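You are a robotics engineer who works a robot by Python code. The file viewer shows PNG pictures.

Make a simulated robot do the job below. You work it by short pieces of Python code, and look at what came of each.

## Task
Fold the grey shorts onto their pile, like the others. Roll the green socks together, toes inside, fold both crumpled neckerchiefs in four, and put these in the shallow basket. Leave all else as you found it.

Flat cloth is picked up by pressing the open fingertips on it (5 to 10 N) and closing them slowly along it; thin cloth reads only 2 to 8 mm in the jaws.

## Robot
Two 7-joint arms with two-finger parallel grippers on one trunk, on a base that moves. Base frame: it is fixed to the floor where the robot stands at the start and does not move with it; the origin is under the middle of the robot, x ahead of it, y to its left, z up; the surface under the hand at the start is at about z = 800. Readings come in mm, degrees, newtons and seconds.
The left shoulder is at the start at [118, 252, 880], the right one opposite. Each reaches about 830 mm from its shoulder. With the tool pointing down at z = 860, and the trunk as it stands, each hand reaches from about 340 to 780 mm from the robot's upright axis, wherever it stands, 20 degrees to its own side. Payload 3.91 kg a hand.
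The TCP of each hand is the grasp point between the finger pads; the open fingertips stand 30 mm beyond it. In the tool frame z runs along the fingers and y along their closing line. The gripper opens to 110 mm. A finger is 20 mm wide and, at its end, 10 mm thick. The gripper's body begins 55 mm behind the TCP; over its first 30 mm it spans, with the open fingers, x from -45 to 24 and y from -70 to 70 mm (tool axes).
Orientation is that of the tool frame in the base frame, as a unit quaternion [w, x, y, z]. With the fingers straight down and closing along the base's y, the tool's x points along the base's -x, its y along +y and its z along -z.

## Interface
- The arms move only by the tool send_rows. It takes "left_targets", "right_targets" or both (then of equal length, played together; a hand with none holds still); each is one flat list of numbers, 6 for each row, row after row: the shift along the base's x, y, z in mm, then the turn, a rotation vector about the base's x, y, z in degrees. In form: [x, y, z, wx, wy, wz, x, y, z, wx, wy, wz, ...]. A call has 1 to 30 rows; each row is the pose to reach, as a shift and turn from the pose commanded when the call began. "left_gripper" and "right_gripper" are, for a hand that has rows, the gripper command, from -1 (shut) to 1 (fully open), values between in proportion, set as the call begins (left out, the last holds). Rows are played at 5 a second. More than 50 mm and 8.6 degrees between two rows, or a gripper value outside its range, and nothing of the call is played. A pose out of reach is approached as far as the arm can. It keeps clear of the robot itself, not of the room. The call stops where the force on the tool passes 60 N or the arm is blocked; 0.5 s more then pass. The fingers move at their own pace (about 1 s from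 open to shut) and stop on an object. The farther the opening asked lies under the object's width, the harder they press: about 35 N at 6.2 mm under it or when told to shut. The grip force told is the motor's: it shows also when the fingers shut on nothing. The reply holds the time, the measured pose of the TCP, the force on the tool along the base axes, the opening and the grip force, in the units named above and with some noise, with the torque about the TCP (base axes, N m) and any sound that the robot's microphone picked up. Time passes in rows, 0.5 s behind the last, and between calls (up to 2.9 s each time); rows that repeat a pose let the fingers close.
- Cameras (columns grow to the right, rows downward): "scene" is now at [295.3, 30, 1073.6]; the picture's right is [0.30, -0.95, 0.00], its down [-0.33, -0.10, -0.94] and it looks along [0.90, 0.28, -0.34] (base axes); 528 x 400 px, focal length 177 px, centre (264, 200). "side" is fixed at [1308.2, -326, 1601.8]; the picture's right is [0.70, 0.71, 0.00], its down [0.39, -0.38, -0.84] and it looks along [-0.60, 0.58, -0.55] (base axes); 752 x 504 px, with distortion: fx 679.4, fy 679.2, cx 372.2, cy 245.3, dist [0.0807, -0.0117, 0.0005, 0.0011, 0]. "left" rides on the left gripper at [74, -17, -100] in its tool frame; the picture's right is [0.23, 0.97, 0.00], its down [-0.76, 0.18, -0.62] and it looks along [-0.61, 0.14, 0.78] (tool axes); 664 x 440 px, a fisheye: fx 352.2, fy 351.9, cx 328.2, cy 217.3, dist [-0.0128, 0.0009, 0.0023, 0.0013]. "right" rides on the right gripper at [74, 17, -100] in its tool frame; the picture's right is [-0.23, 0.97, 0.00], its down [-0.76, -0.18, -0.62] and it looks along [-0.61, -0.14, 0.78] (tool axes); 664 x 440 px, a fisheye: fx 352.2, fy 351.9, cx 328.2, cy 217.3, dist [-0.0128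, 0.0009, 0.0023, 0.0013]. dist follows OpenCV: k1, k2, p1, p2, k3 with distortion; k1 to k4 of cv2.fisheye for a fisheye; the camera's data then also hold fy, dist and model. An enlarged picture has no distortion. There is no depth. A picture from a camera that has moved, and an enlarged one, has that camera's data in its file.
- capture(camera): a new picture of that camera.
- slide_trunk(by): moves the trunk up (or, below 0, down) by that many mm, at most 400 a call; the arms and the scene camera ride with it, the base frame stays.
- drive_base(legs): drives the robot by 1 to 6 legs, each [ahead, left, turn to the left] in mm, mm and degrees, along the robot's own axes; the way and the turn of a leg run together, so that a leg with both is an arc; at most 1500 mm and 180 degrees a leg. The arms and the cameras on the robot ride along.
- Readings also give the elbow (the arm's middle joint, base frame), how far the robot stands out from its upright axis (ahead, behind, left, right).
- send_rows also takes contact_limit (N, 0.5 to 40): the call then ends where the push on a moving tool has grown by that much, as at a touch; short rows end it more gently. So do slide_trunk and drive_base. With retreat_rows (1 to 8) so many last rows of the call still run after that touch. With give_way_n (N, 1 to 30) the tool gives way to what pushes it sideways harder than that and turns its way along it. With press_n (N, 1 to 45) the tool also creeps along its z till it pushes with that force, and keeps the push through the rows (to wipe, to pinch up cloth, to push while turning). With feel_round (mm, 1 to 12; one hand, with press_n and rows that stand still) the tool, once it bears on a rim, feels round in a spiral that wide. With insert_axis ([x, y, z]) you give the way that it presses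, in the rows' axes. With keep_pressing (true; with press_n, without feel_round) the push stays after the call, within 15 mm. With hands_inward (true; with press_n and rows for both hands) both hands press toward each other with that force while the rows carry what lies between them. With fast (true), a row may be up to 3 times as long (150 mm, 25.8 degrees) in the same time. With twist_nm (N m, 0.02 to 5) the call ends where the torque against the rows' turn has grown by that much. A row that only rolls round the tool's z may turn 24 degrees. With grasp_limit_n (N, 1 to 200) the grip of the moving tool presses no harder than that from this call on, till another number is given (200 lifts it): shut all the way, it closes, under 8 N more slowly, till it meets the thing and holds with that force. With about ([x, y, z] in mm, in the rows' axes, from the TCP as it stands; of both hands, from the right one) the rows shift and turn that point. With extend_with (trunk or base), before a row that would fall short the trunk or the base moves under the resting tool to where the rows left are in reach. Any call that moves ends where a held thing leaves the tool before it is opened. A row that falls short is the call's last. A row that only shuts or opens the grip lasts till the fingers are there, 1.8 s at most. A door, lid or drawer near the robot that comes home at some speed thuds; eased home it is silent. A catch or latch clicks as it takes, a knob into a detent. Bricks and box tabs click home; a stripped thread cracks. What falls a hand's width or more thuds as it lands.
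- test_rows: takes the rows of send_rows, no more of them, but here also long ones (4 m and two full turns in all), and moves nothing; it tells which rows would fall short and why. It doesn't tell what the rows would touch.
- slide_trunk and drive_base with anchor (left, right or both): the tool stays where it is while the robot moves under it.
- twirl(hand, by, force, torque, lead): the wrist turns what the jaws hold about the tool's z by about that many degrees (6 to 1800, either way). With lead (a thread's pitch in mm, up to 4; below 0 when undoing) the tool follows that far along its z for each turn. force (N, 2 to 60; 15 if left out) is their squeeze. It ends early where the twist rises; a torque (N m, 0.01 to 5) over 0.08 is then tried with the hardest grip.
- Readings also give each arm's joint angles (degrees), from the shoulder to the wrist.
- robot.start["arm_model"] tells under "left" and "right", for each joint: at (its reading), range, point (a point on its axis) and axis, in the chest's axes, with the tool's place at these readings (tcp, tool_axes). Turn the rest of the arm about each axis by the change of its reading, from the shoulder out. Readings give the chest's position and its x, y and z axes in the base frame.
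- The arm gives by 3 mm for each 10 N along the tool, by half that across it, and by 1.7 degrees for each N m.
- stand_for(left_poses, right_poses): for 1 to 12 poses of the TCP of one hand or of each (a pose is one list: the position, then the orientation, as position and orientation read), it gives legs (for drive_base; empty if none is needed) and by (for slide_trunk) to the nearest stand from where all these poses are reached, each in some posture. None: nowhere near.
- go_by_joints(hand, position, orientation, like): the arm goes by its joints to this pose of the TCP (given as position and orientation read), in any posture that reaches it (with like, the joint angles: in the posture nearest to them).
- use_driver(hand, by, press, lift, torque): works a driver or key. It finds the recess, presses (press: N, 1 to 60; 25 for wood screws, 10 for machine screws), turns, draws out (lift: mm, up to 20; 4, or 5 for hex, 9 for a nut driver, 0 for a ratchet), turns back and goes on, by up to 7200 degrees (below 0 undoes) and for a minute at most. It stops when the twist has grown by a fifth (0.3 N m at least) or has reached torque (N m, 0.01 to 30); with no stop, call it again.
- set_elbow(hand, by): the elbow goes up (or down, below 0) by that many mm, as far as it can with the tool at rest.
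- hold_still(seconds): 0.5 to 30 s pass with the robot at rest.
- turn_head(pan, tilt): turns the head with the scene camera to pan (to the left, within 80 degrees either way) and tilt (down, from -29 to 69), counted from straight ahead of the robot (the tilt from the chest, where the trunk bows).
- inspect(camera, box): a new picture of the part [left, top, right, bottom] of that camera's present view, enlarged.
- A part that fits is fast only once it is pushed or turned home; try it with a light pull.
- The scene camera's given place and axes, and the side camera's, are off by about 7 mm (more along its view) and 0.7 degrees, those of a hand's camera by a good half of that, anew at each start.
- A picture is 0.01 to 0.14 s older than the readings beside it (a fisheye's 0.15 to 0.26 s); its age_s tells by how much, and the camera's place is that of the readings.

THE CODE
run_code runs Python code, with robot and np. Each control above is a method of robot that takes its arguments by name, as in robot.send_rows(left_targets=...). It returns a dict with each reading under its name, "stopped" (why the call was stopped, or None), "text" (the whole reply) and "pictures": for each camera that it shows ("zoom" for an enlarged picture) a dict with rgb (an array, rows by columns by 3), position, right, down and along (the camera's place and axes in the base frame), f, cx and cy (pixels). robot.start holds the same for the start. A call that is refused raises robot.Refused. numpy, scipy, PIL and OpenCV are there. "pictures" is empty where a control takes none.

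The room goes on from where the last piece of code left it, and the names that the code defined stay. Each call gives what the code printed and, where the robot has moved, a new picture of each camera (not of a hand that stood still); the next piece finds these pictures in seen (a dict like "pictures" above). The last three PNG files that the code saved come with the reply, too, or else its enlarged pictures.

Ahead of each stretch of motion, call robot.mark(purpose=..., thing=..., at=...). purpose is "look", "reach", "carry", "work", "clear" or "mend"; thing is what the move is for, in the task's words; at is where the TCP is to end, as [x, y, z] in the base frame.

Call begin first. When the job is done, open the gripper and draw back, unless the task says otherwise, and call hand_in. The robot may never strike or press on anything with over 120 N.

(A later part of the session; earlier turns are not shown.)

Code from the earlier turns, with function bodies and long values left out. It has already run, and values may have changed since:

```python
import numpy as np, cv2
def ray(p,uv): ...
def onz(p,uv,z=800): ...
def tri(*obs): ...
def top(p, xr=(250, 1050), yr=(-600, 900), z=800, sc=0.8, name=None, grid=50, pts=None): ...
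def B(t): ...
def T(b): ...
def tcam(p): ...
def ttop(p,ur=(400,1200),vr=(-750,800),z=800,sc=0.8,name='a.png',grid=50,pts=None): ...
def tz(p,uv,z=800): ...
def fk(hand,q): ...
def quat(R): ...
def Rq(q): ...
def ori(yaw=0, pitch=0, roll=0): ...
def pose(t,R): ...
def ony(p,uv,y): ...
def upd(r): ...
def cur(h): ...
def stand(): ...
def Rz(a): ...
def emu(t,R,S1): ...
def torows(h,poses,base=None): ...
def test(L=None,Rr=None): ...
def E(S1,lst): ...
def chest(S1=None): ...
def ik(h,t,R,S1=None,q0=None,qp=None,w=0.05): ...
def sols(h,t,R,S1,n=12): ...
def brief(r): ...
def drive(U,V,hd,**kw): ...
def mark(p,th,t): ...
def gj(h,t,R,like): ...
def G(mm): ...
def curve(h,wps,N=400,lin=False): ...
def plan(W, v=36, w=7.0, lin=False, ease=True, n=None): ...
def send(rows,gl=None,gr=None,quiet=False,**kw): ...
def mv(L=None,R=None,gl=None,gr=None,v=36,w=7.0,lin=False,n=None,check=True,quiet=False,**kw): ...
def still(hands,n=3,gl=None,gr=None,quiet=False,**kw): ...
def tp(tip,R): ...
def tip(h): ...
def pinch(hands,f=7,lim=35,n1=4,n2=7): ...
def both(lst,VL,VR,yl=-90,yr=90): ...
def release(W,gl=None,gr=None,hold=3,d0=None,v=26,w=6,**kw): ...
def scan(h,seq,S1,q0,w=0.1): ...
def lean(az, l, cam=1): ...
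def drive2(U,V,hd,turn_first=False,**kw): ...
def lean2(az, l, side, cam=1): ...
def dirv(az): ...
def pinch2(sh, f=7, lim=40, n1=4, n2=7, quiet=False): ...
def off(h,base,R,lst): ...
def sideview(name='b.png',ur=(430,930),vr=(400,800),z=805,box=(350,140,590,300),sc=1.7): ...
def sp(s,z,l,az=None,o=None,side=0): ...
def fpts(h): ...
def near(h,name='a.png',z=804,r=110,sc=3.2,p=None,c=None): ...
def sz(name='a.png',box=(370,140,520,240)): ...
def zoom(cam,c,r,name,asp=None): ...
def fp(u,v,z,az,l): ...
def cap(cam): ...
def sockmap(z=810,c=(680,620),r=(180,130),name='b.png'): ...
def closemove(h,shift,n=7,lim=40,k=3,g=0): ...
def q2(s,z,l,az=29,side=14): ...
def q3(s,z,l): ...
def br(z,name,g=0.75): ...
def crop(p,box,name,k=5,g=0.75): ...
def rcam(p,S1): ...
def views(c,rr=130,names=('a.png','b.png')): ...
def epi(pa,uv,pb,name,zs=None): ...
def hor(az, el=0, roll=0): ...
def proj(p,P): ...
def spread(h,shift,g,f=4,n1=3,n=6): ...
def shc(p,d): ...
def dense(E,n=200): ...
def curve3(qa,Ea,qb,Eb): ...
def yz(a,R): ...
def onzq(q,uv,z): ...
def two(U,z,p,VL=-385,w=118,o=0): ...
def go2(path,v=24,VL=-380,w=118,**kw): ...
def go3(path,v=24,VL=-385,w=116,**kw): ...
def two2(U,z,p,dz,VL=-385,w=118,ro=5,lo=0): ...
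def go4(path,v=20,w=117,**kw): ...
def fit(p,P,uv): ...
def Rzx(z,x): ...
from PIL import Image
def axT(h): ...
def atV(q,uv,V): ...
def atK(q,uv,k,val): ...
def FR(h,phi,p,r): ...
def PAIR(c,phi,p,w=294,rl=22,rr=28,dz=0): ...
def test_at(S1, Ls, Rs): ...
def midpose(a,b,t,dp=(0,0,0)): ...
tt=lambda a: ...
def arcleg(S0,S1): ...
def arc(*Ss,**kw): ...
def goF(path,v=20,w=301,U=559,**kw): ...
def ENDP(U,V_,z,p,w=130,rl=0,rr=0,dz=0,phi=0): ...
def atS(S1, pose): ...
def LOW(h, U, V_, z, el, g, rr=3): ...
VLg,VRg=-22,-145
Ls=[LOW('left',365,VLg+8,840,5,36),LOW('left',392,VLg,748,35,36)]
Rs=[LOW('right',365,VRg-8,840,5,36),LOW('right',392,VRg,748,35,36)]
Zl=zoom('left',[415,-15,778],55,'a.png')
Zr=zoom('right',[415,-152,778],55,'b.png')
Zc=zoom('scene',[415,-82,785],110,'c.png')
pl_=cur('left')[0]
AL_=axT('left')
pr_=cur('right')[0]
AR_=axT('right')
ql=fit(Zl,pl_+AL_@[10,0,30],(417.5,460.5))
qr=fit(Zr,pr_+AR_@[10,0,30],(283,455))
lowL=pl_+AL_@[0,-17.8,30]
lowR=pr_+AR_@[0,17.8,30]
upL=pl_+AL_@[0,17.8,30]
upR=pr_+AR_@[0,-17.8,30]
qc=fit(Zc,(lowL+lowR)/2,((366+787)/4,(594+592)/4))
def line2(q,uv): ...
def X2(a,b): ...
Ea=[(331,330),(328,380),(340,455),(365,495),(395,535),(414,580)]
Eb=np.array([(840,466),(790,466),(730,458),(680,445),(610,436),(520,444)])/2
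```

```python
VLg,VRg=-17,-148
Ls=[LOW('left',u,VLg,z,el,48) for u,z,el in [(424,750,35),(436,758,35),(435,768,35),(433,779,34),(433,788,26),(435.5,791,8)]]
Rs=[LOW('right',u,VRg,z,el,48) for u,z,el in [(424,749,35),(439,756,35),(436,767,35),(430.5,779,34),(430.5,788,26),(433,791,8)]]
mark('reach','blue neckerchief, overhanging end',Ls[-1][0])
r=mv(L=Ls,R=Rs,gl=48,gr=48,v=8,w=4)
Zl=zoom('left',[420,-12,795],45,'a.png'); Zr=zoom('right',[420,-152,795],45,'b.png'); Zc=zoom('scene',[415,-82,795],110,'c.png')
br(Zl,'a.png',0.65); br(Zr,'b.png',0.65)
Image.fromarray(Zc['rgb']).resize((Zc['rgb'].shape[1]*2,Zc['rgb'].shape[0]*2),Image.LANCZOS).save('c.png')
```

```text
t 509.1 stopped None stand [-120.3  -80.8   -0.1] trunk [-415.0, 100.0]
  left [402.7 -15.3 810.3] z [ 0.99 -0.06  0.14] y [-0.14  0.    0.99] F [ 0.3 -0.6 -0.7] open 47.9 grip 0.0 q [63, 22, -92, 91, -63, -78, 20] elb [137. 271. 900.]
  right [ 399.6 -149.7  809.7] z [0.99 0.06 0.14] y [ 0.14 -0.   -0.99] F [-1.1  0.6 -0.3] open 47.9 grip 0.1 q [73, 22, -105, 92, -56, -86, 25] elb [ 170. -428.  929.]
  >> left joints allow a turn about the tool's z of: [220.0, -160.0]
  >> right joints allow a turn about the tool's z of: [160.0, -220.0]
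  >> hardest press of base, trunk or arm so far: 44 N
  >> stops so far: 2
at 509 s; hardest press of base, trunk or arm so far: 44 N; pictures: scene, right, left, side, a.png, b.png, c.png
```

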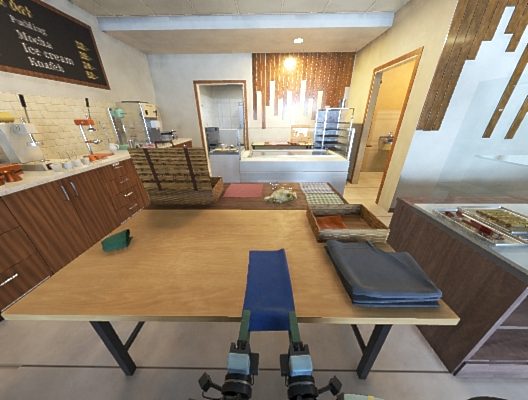

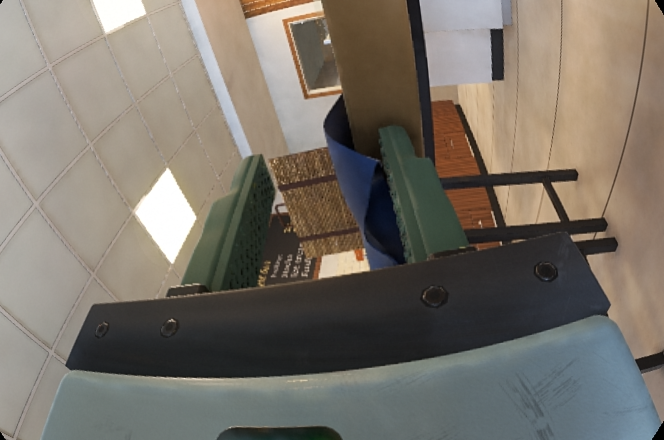

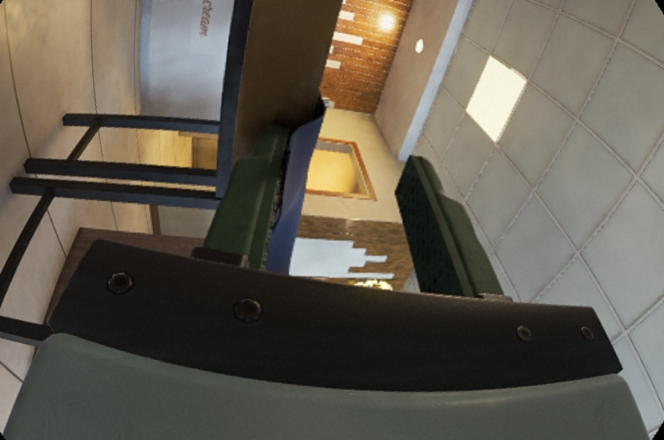

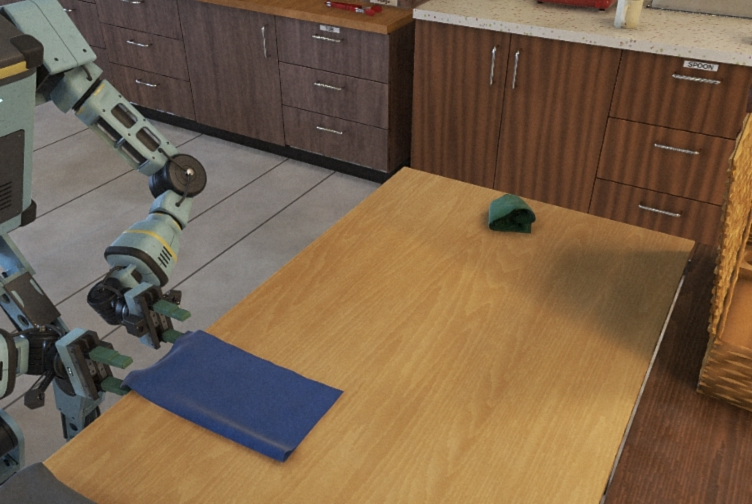

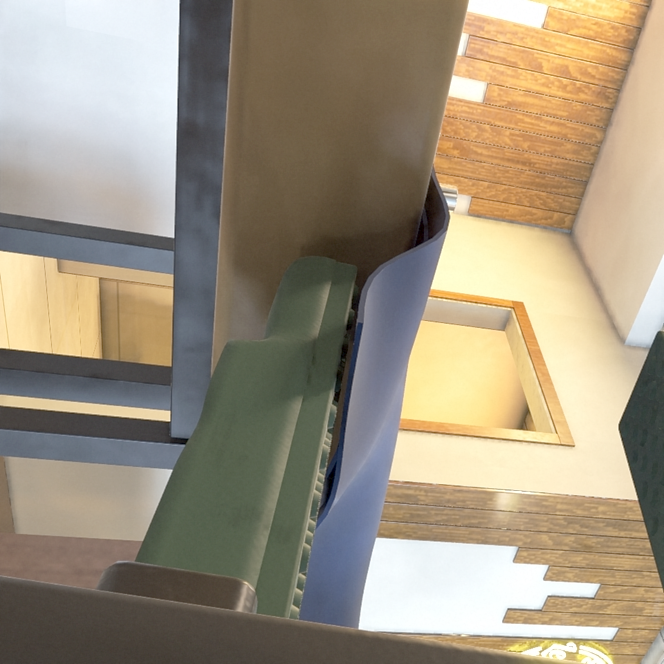

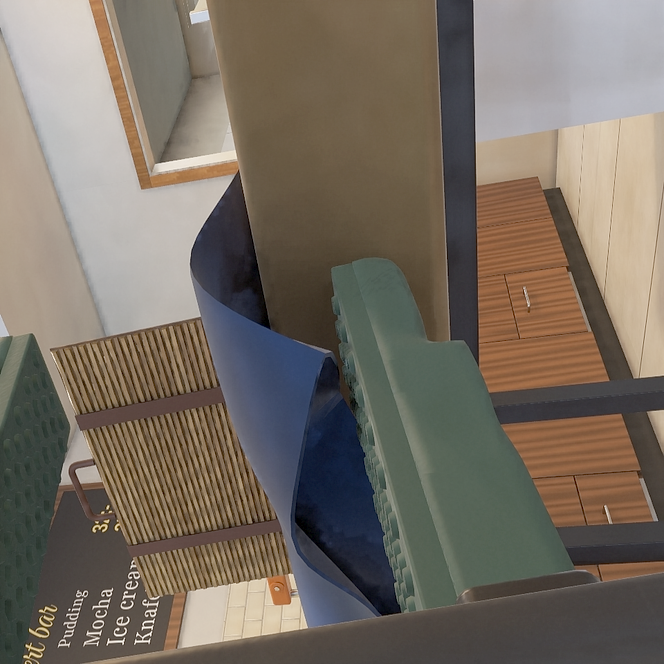

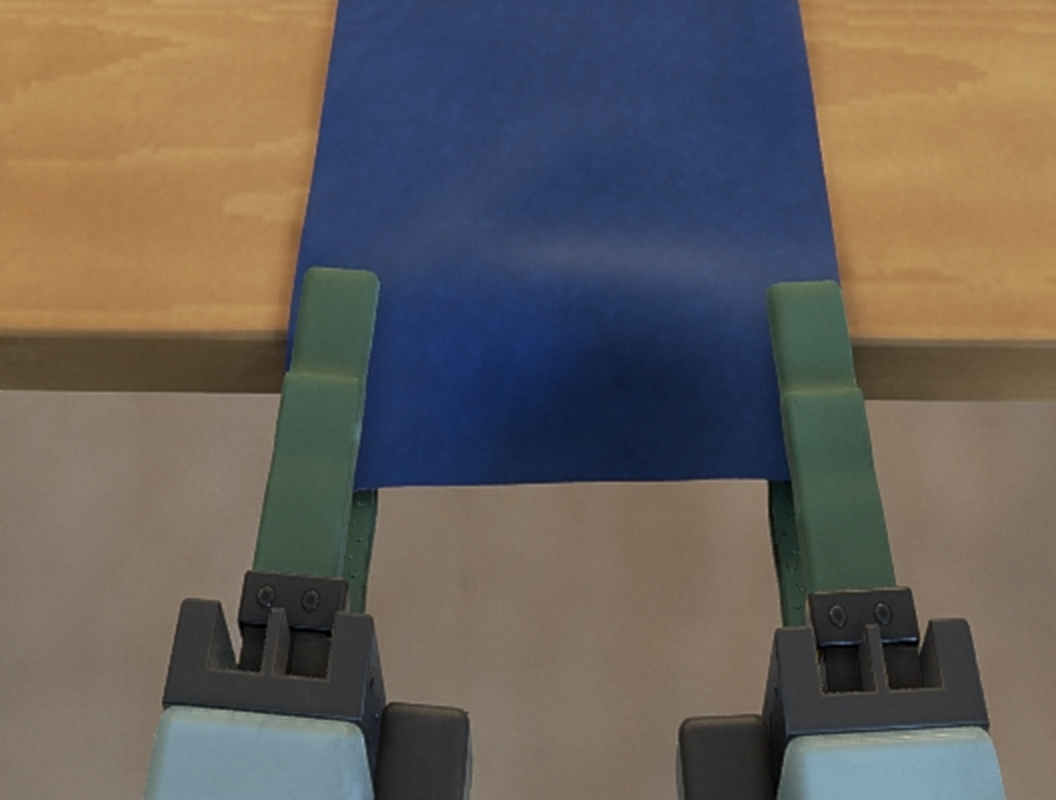

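```python
pl_,RL_=cur('left'); pr_,RR_=cur('right')
mark('reach','blue neckerchief, overhanging end',pl_+[2,0,-6])
sh=[np.array([2,0,-6.])*min(1,(i+1)/2) for i in range(5)]
r=send({'left':[(pl_+s,RL_) for s in sh],'right':[(pr_+s,RR_) for s in sh]},gl=0,gr=0)
Zl=zoom('left',[420,-12,805],45,'a.png'); Zr=zoom('right',[420,-152,805],45,'b.png'); Zc=zoom('scene',[415,-82,805],110,'c.png')
br(Zl,'a.png',0.65); br(Zr,'b.png',0.65)
Image.fromarray(Zc['rgb']).resize((Zc['rgb'].shape[1]*2,Zc['rgb'].shape[0]*2),Image.LANCZOS).save('c.png')
```

```text
t 510.2 stopped None stand [-120.3  -80.8   -0.1] trunk [-415.0, 100.0]
  left [404.7 -15.3 804.2] z [ 0.99 -0.06  0.14] y [-0.14  0.    0.99] F [ 0.5 -0.5 -0.5] open 2.3 grip 34.6 q [63, 22, -92, 89, -63, -78, 21] elb [136. 268. 899.]
  right [ 401.2 -149.8  804. ] z [0.99 0.06 0.14] y [ 0.14 -0.   -0.99] F [-0.9  0.8 -0.2] open 2.3 grip 34.5 q [73, 21, -106, 90, -55, -87, 26] elb [ 171. -425.  930.]
  >> left joints allow a turn about the tool's z of: [220.0, -150.0]
  >> right joints allow a turn about the tool's z of: [150.0, -220.0]
  >> hardest press of base, trunk or arm so far: 44 N
  >> stops so far: 2
at 510 s; hardest press of base, trunk or arm so far: 44 N; pictures: scene, right, left, side, a.png, b.png, c.png
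```

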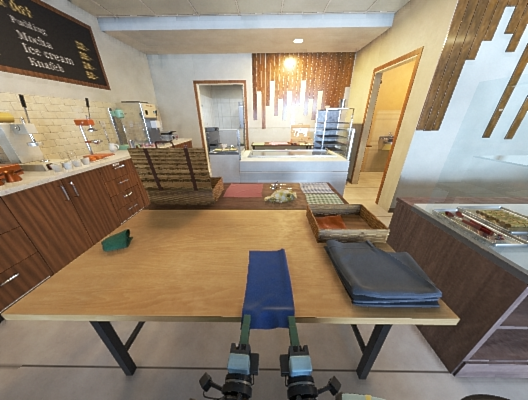

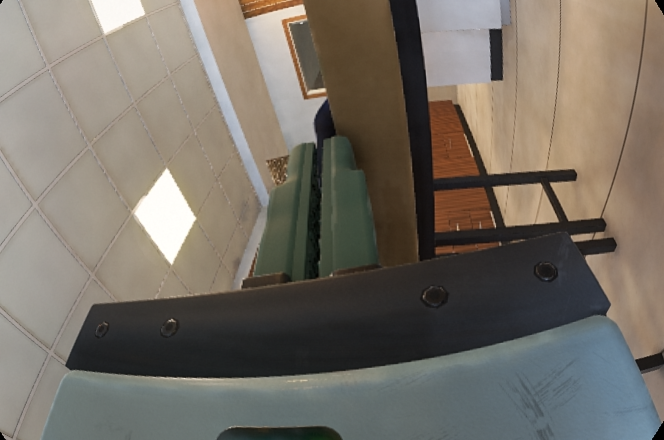

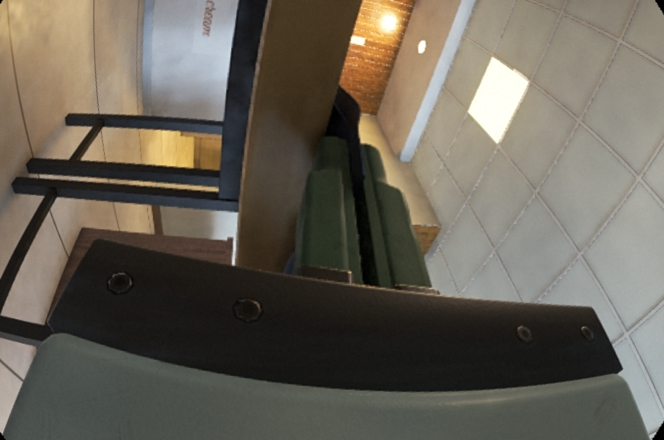

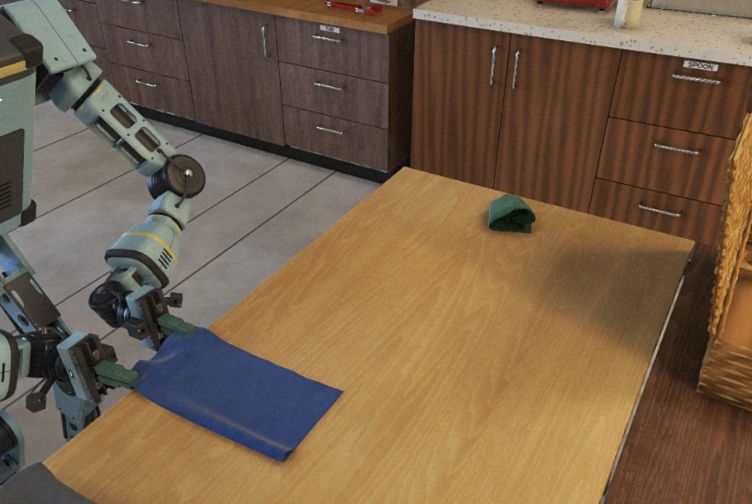

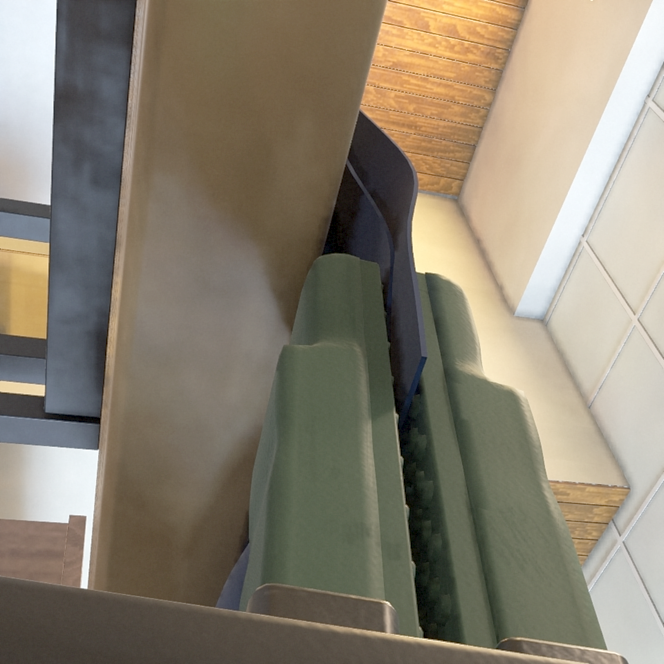

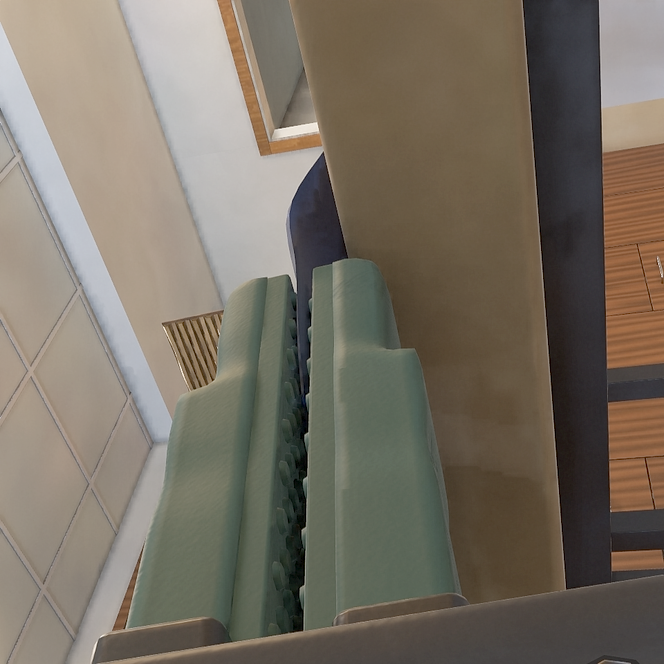

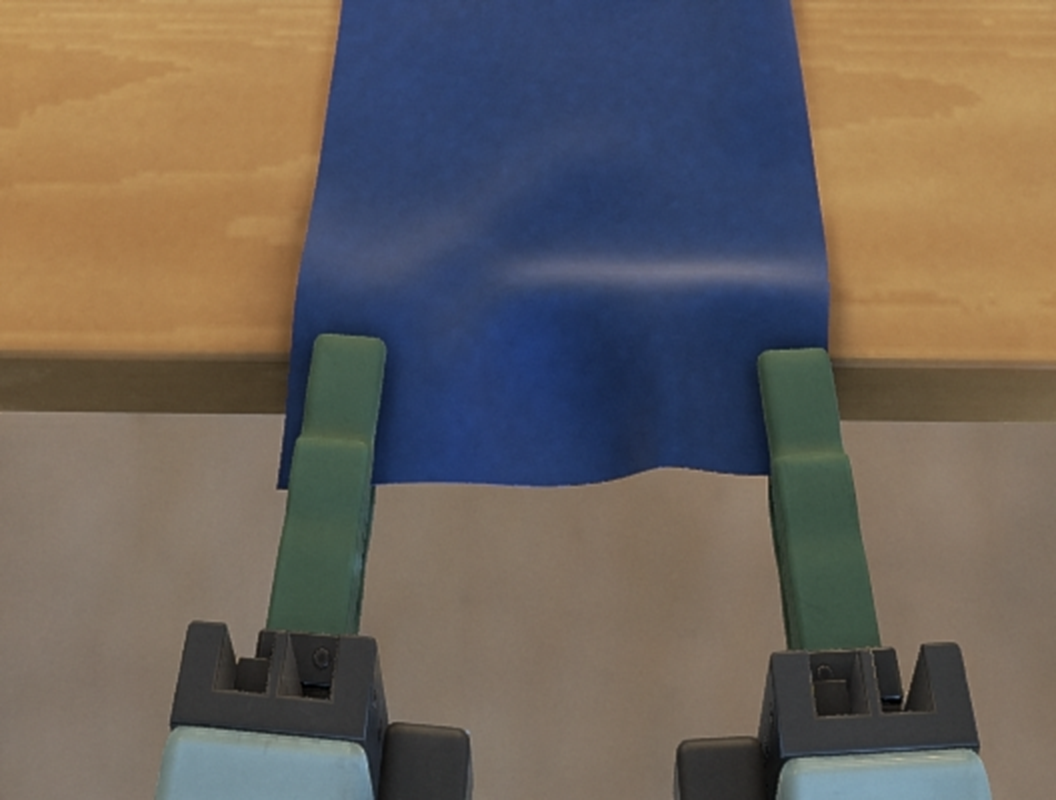

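```python
ps=cap('scene'); q_=shc(ps,[5,8,3])
for nm,uv,z_ in [('cab floor',(452,376),0),('cab floor2',(414,325),0),('leg R',(362,379),0),('leg L',(130,375),0),('table corner',(459,319),800)]:
    print(nm,np.round(atK(q_,uv,2,z_)))
Zc=robot.inspect(camera='scene',box=[330,60,528,400])['pictures']['zoom']; Image.fromarray(Zc['rgb']).save('c.png')
VC=(tip('left')[1]+tip('right')[1])/2
PP=[ENDP(u,VC,z,p,w=w_,rl=3,rr=3,dz=dz) for u,z,p,w_,dz in [(434,835,92,132,0),(445,880,76,133,0),(475,970,56,134,0),(505,1085,38,134,0),(500,1205,26,134,0)]]
mark('carry','blue neckerchief, to the basket',PP[-1][0][0])
r=mv(L=[a for a,b in PP],R=[b for a,b in PP],v=22,w=6)
Zs=zoom('side',[510,-82,1050],200,'b.png'); Zc2=zoom('scene',[510,-82,1050],200,'a.png')
```

```text
cab floor [  603. -1161.     0.]
cab floor2 [  882. -1153.     0.]
leg R [ 586. -631.    0.]
leg L [594. 714.   0.]
table corner [ 436. -669.  800.]
t 515.7 stopped None stand [-120.3  -80.8   -0.1] trunk [-415.0, 100.0]
  left [ 486.3  -14.6 1231.8] z [ 0.44 -0.05 -0.9 ] y [ 0.9  -0.    0.44] F [-0.3 -0.  -0.4] open 2.3 grip 34.6 q [130, 13, -65, 72, 73, -104, -36] elb [ 259.  217. 1244.]
  right [ 487.8 -150.9 1230.7] z [ 0.44  0.05 -0.9 ] y [-0.9  -0.   -0.44] F [-0.7  0.3 -0.3] open 2.3 grip 34.8 q [129, 13, -64, 72, 72, -105, -37] elb [ 259. -380. 1240.]
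  >> left joints allow a turn about the tool's z of: [130.0, -210.0]
  >> right joints allow a turn about the tool's z of: [210.0, -130.0]
  >> hardest press of base, trunk or arm so far: 44 N
  >> stops so far: 2
at 516 s; hardest press of base, trunk or arm so far: 44 N; pictures: scene, right, left, side, c.png, b.png, a.png
```

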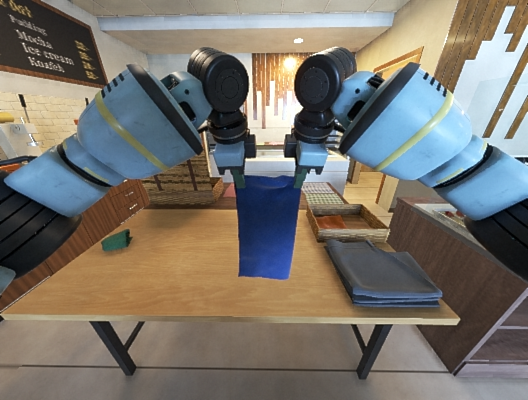

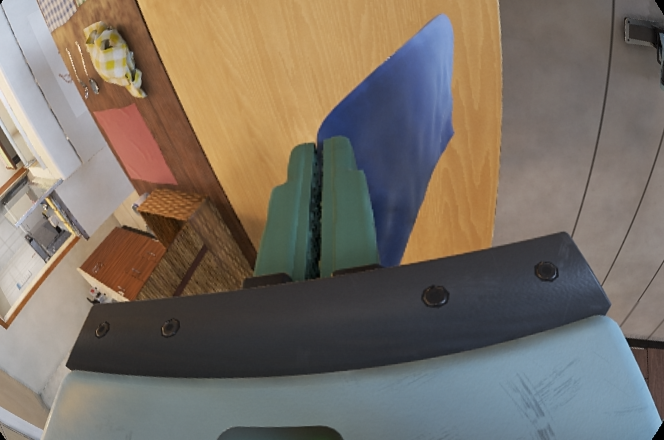

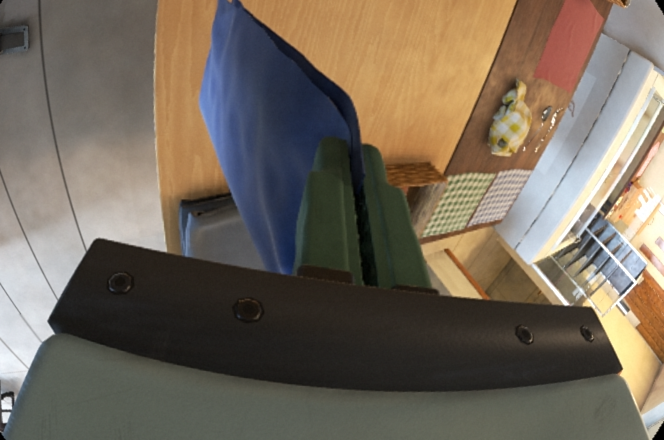

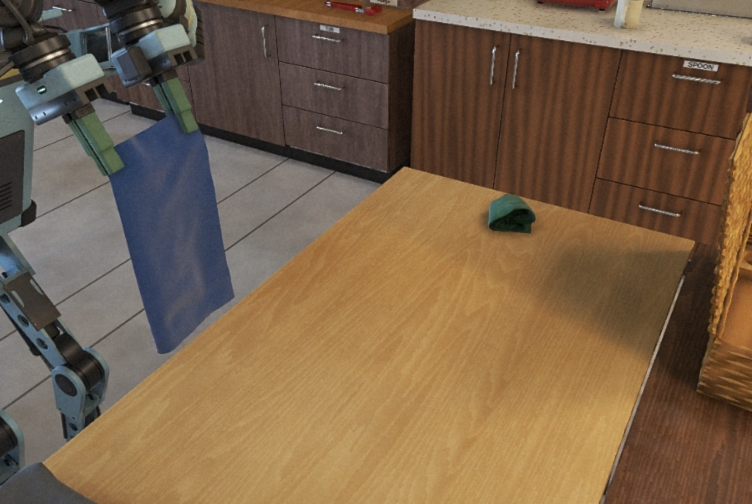

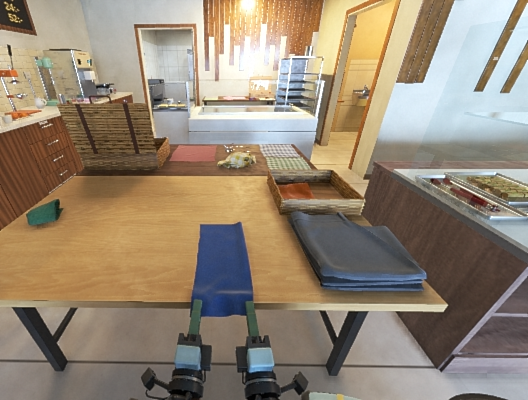

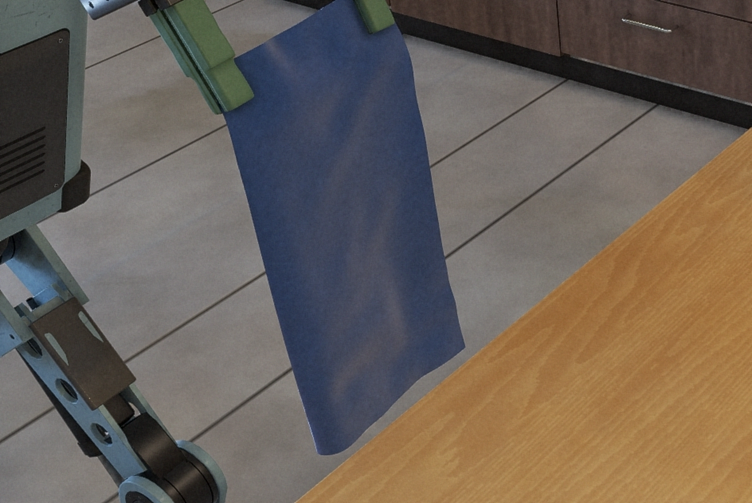

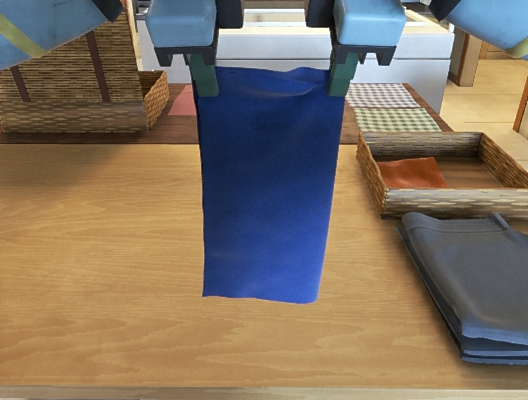

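```python
pathB=[(815,1180,25),(806,1121,24),(812,1109,25),(845,1090,29),(898,1043,37),(945,991,44),(980,955,48),(950,944,40),(900,908,29),(862,862,19),(848,830,15)]
S2=(228,-540,0)
PP=[ENDP(u,-569,z,p,w=134,rl=3,rr=3) for u,z,p in pathB]
res=test_at(S2,[a for a,b in PP],[b for a,b in PP]); print(res)
if res.startswith('every'):
    mark('carry','blue neckerchief, to the basket',[835,-474,1232])
    r=arc(S2)
    print(tip('left'),tip('right'))
    Zc=zoom('scene',[920,-520,850],220,'a.png')
    Image.fromarray(Zc['rgb']).resize((Zc['rgb'].shape[1]*2,Zc['rgb'].shape[0]*2),Image.LANCZOS).save('a.png')
```

```text
every row is in reach
[[349.0, -459.0, 0.0]]
t 521.0 stopped None stand [ 228.5 -544.5   -0.2] trunk [-413.0, 101.0]
  left [ 835.8 -477.3 1231.8] z [ 0.44 -0.05 -0.9 ] y [ 0.9  -0.    0.44] F [-0.3 -0.1 -0.5] open 2.3 grip 34.9 q [130, 13, -65, 72, 73, -104, -36] elb [ 608. -246. 1244.]
  right [ 836.7 -614.2 1230.3] z [ 0.44  0.05 -0.9 ] y [-0.9  -0.   -0.44] F [-0.8  0.2 -0.5] open 2.3 grip 34.4 q [129, 13, -64, 72, 72, -105, -37] elb [ 608. -843. 1240.]
  >> hardest press of base, trunk or arm so far: 44 N
  >> stops so far: 2
[ 848.97637656 -478.77365576 1204.914614  ] [ 849.92909647 -612.5942234  1203.3991613 ]
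at 521 s; hardest press of base, trunk or arm so far: 44 N; pictures: scene, right, left, side, a.png
```

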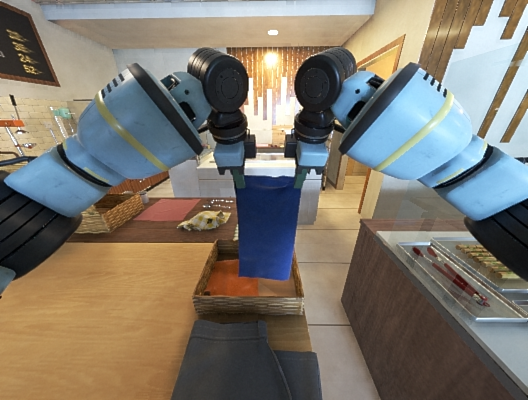

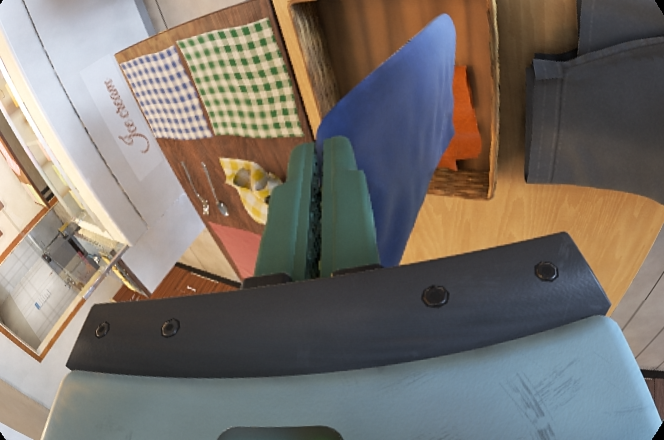

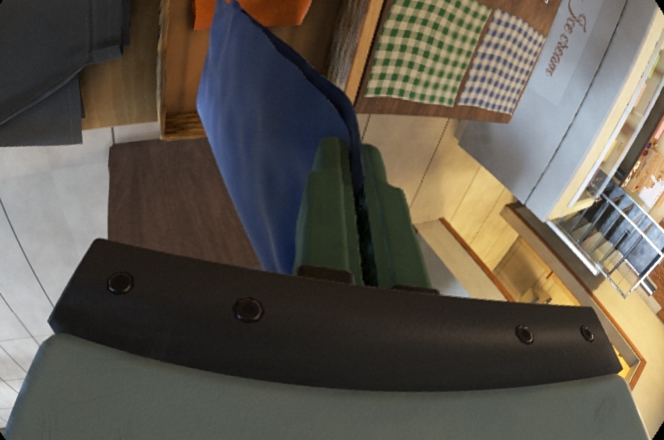

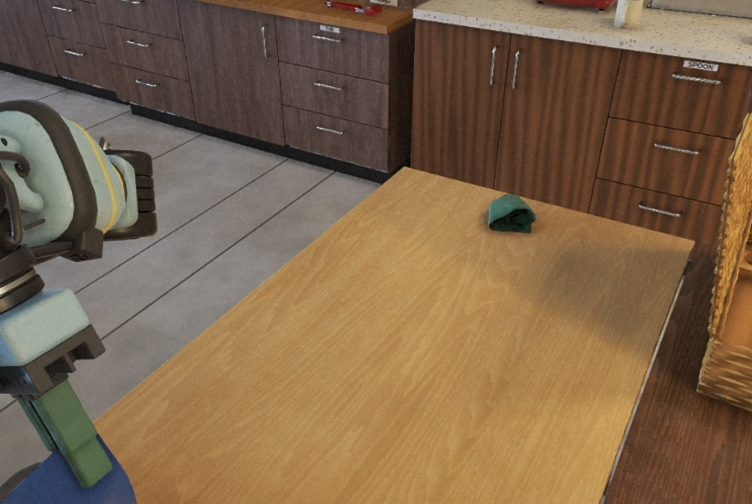

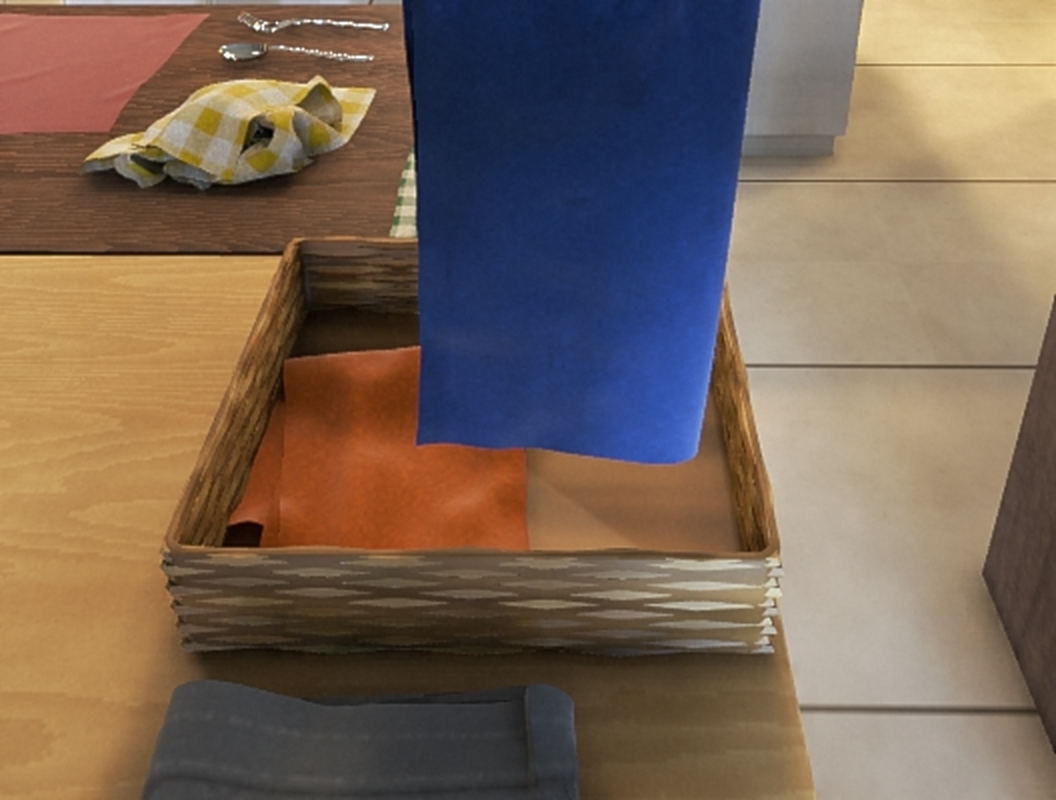

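```python
pr=tcam(cap('right')); pl=tcam(cap('left')); ps=cap('scene')
tl,tr=tip('left'),tip('right')
print(proj(shc(ps,[0,0,0]),[tl,tr]))
Zt=zoom('scene',(tl+tr)/2,90,'b.png'); print(proj(shc(Zt,[5,9,3]),[tl+[-9,0,-4],tr+[-9,0,-4]]))
qc=shc(Zc,[5,9,3])
print('free corner',tri((qc,(417/2,444/2)),(pr,(454,135))))
print('fold corner',tri((qc,(692/2,458/2)),(pr,(445,13))))
for nm,uv,z_ in [('rim NL',(178,547),878),('rim NR',(765,549),878),('rim FL',(300,243),878),('floor R',(740,548),806),('floor R2',(718,400),806),('orange R',(527,548),810),('orange R far',(527,450),815),('floor far',(400,308),806)]:
    print(nm,np.round(atK(qc,np.array(uv)/2,2,z_)))
for nm,q_,uv,z_ in [('near rim inner R',pr,(493,100),878),('near rim inner L',pl,(166,100),878),('right wall floor',pl,(185,114),806),('right rim',pl,(185,138),878),('orange R',pl,(250,27),812),('orange near',pr,(478,120),812)]:
    print(nm,np.round(atK(q_,uv,2,z_)))
```

```text
[[239.31227571 185.19192543]
 [293.37039179 185.76316257]]
[[163.68674583 220.90677223]
 [399.01505704 223.36216235]]
free corner (array([ 845.8, -451. ,  902.9]), [1.0, 1.0])
fold corner (array([ 847.8, -610.3,  889.8]), [2.4, 2.4])
rim NL [ 800. -326.  878.]
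rim NR [ 801. -642.  878.]
rim FL [1061. -327.  878.]
floor R [ 855. -643.  806.]
floor R2 [ 974. -647.  806.]
orange R [ 851. -512.  810.]
orange R far [ 920. -509.  815.]
floor far [1069. -399.  806.]
near rim inner R [ 795. -496.  878.]
near rim inner L [ 797. -593.  878.]
right wall floor [ 831. -652.  806.]
right rim [ 824. -653.  878.]
orange R [ 917. -510.  812.]
orange near [ 820. -429.  812.]
at 522 s; hardest press of base, trunk or arm so far: 44 N; pictures: b.png
```

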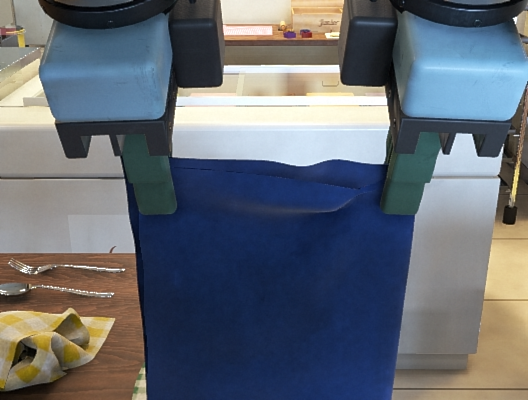

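```python
def goB(path,v=17,**kw):
    PP=[ENDP(u,V_,z,p,w=134,rl=3,rr=rr_) for u,V_,z,p,rr_ in path]
    mark('work','blue neckerchief, second fold in the basket',PP[-1][0][0])
    return mv(L=[a for a,b in PP],R=[b for a,b in PP],v=v,w=5,**kw)
r=goB([(838,-570,1160,25,3),(836,-572,1128,25,3),(848,-572,1114,26,3),(878,-572,1096,29,3),(922,-571,1056,37,3),(964,-570,1006,44,3),(996,-569,966,48,3)])
Zc=zoom('scene',[920,-540,840],170,'a.png')
Image.fromarray(Zc['rgb']).resize((Zc['rgb'].shape[1]*2,Zc['rgb'].shape[0]*2),Image.LANCZOS).save('a.png')
ims=[]
for q_ in (cap('left'),cap('right')):
    ttop(q_,ur=(780,1080),vr=(-680,-400),z=812,sc=2,name='t.png',grid=20)
    ims.append(np.array(Image.open('t.png').convert('RGB')))
Image.fromarray(np.hstack(ims)).save('b.png')
```

```text
t 526.7 stopped None stand [ 228.5 -544.6   -0.2] trunk [-413.0, 101.0]
  left [ 973.2 -500.9  985.9] z [ 0.74 -0.05 -0.67] y [ 0.67 -0.    0.74] F [-0.1 -0.2 -0.4] open 2.3 grip 35.7 q [106, 9, -80, 62, 40, -63, -31] elb [ 621. -268. 1102.]
  right [ 973.7 -637.   987.1] z [ 0.74  0.05 -0.67] y [-0.67  0.   -0.74] F [-0.8  0.6 -0.6] open 2.3 grip 35.1 q [105, 16, -78, 68, 40, -63, -34] elb [ 613. -862. 1097.]
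  >> left joints allow a turn about the tool's z of: [160.0, -240.0]
  >> right joints allow a turn about the tool's z of: [250.0, -160.0]
  >> hardest press of base, trunk or arm so far: 44 N
  >> stops so far: 2
at 527 s; hardest press of base, trunk or arm so far: 44 N; pictures: scene, right, left, side, a.png, t.png, b.png
```

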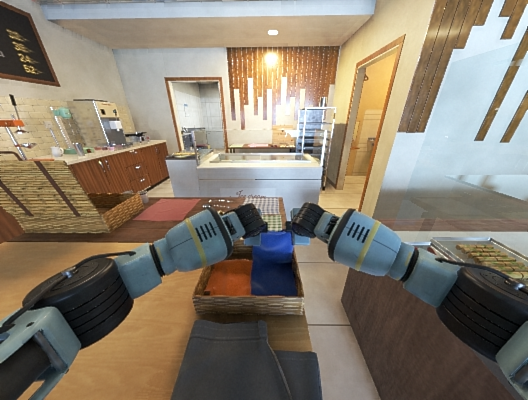

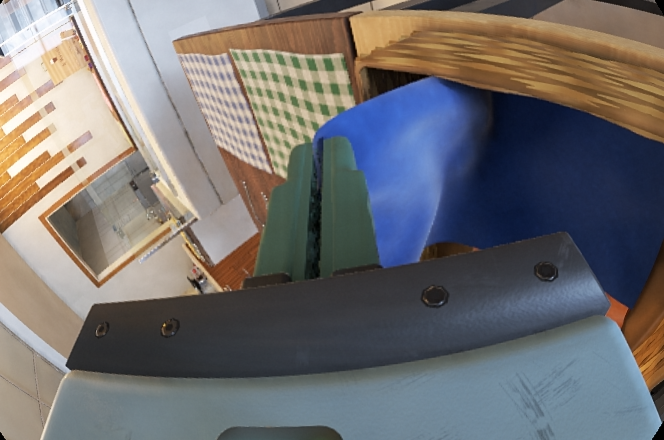

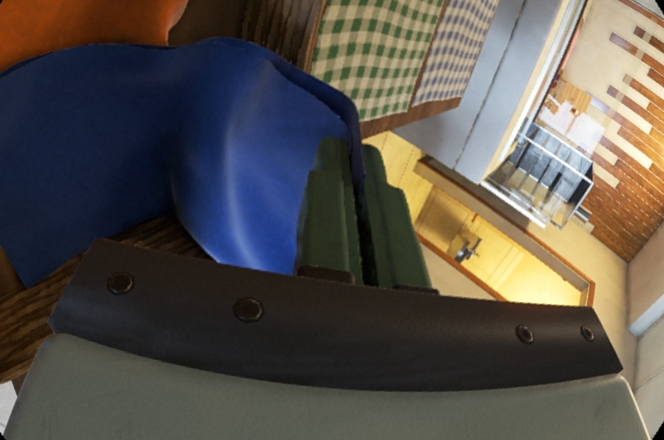

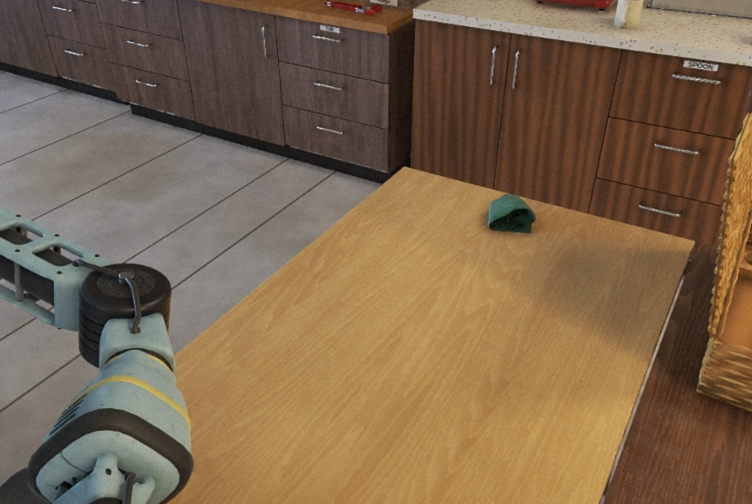

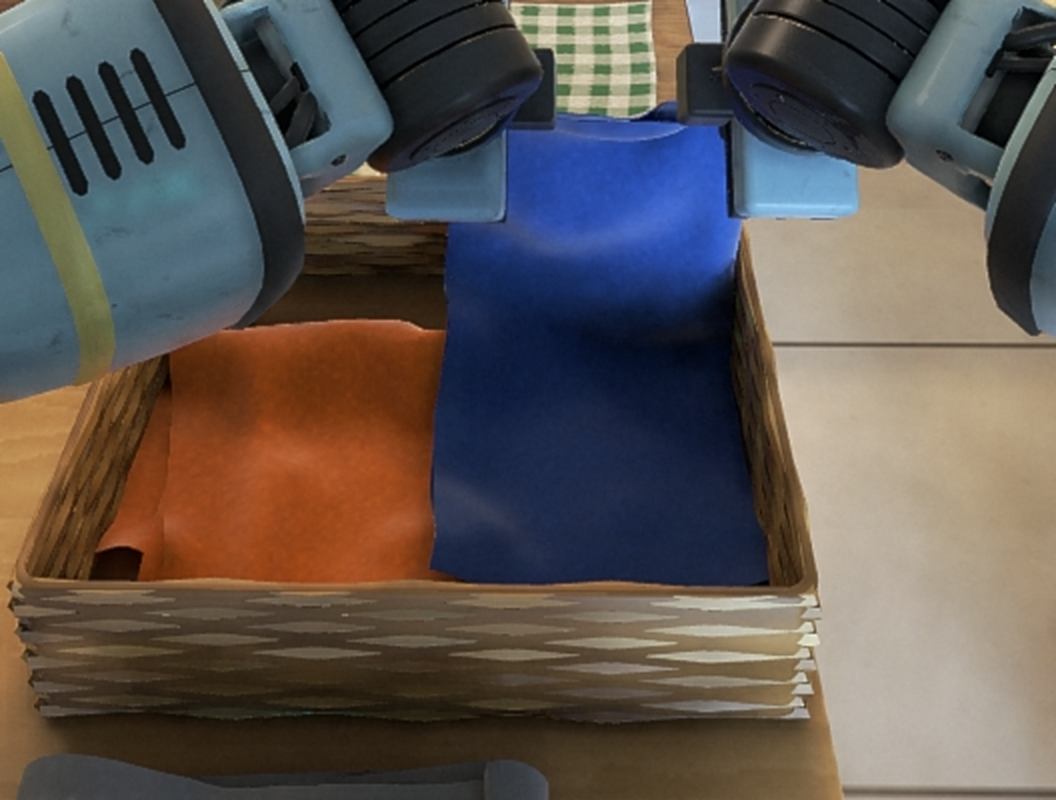

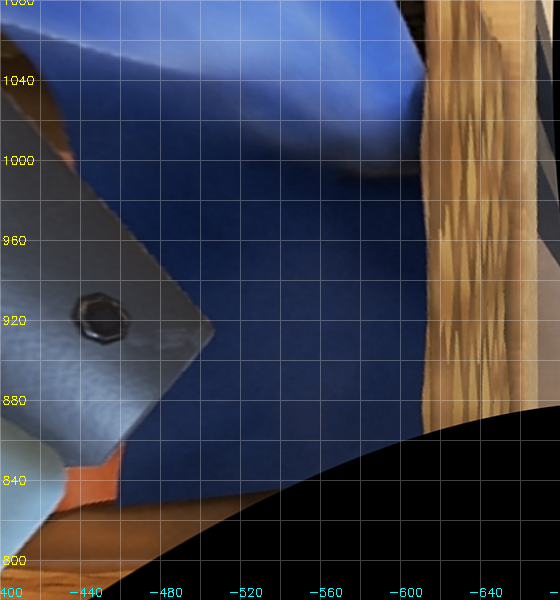

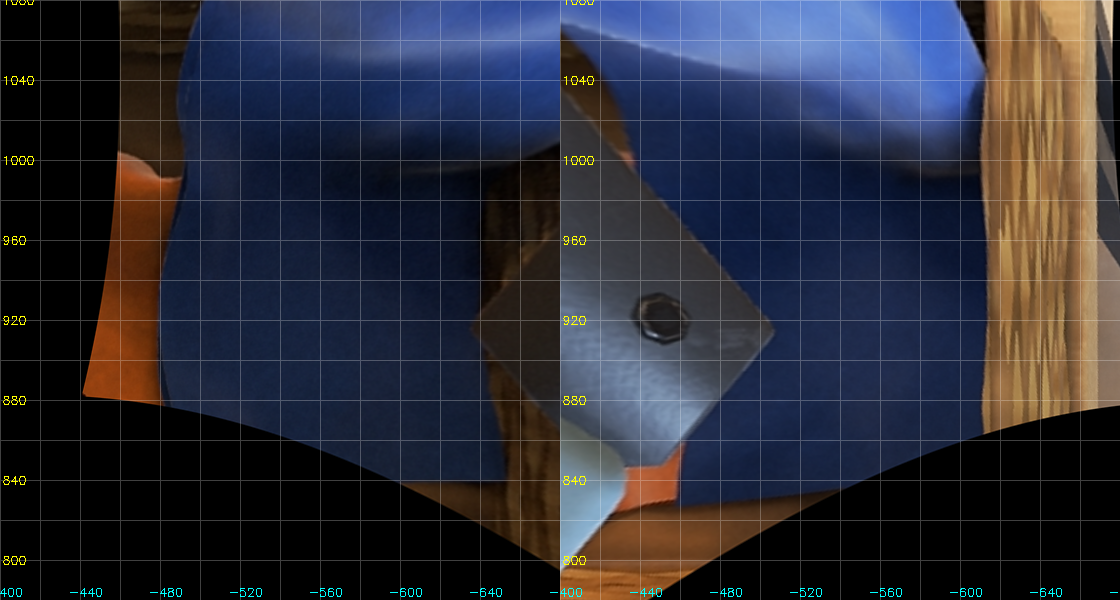

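```python
PP=[ENDP(u,V_,z,p,w=134,rl=3,rr=rr_,dz=dz) for u,V_,z,p,rr_,dz in [(965,-567,943,40,3,2),(925,-565,903,29,2,5),(888,-564,862,21,1,8),(871,-563,831,17,1,10)]]
mark('work','blue neckerchief, second fold in the basket',PP[-1][0][0])
r=mv(L=[a for a,b in PP],R=[b for a,b in PP],v=15,w=5)
Zl=zoom('left',[890,-500,825],100,'a.png'); Zr=zoom('right',[890,-620,825],100,'b.png'); Zc=zoom('scene',[920,-540,840],170,'c.png')
br(Zl,'a.png',0.65); br(Zr,'b.png',0.65)
Image.fromarray(Zc['rgb']).resize((Zc['rgb'].shape[1]*2,Zc['rgb'].shape[0]*2),Image.LANCZOS).save('c.png')
```

```text
t 530.1 stopped None stand [ 228.5 -544.6   -0.2] trunk [-413.0, 101.0]
  left [ 862.9 -494.3  864.6] z [ 0.29 -0.06 -0.95] y [0.96 0.   0.29] F [-0.3 -1.2 -0.7] open 2.3 grip 35.0 q [98, 13, -79, 69, 59, -78, -34] elb [ 608. -248. 1054.]
  right [ 861.8 -630.9  855.3] z [ 0.3   0.02 -0.96] y [-0.96  0.   -0.3 ] F [-0.6  1.3  0. ] open 2.3 grip 35.0 q [96, 17, -79, 72, 58, -78, -35] elb [ 601. -864. 1050.]
  >> left joints allow a turn about the tool's z of: [140.0, -240.0]
  >> right joints allow a turn about the tool's z of: [250.0, -140.0]
  >> hardest press of base, trunk or arm so far: 44 N
  >> stops so far: 2
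at 530 s; hardest press of base, trunk or arm so far: 44 N; pictures: scene, right, left, side, a.png, b.png, c.png
```

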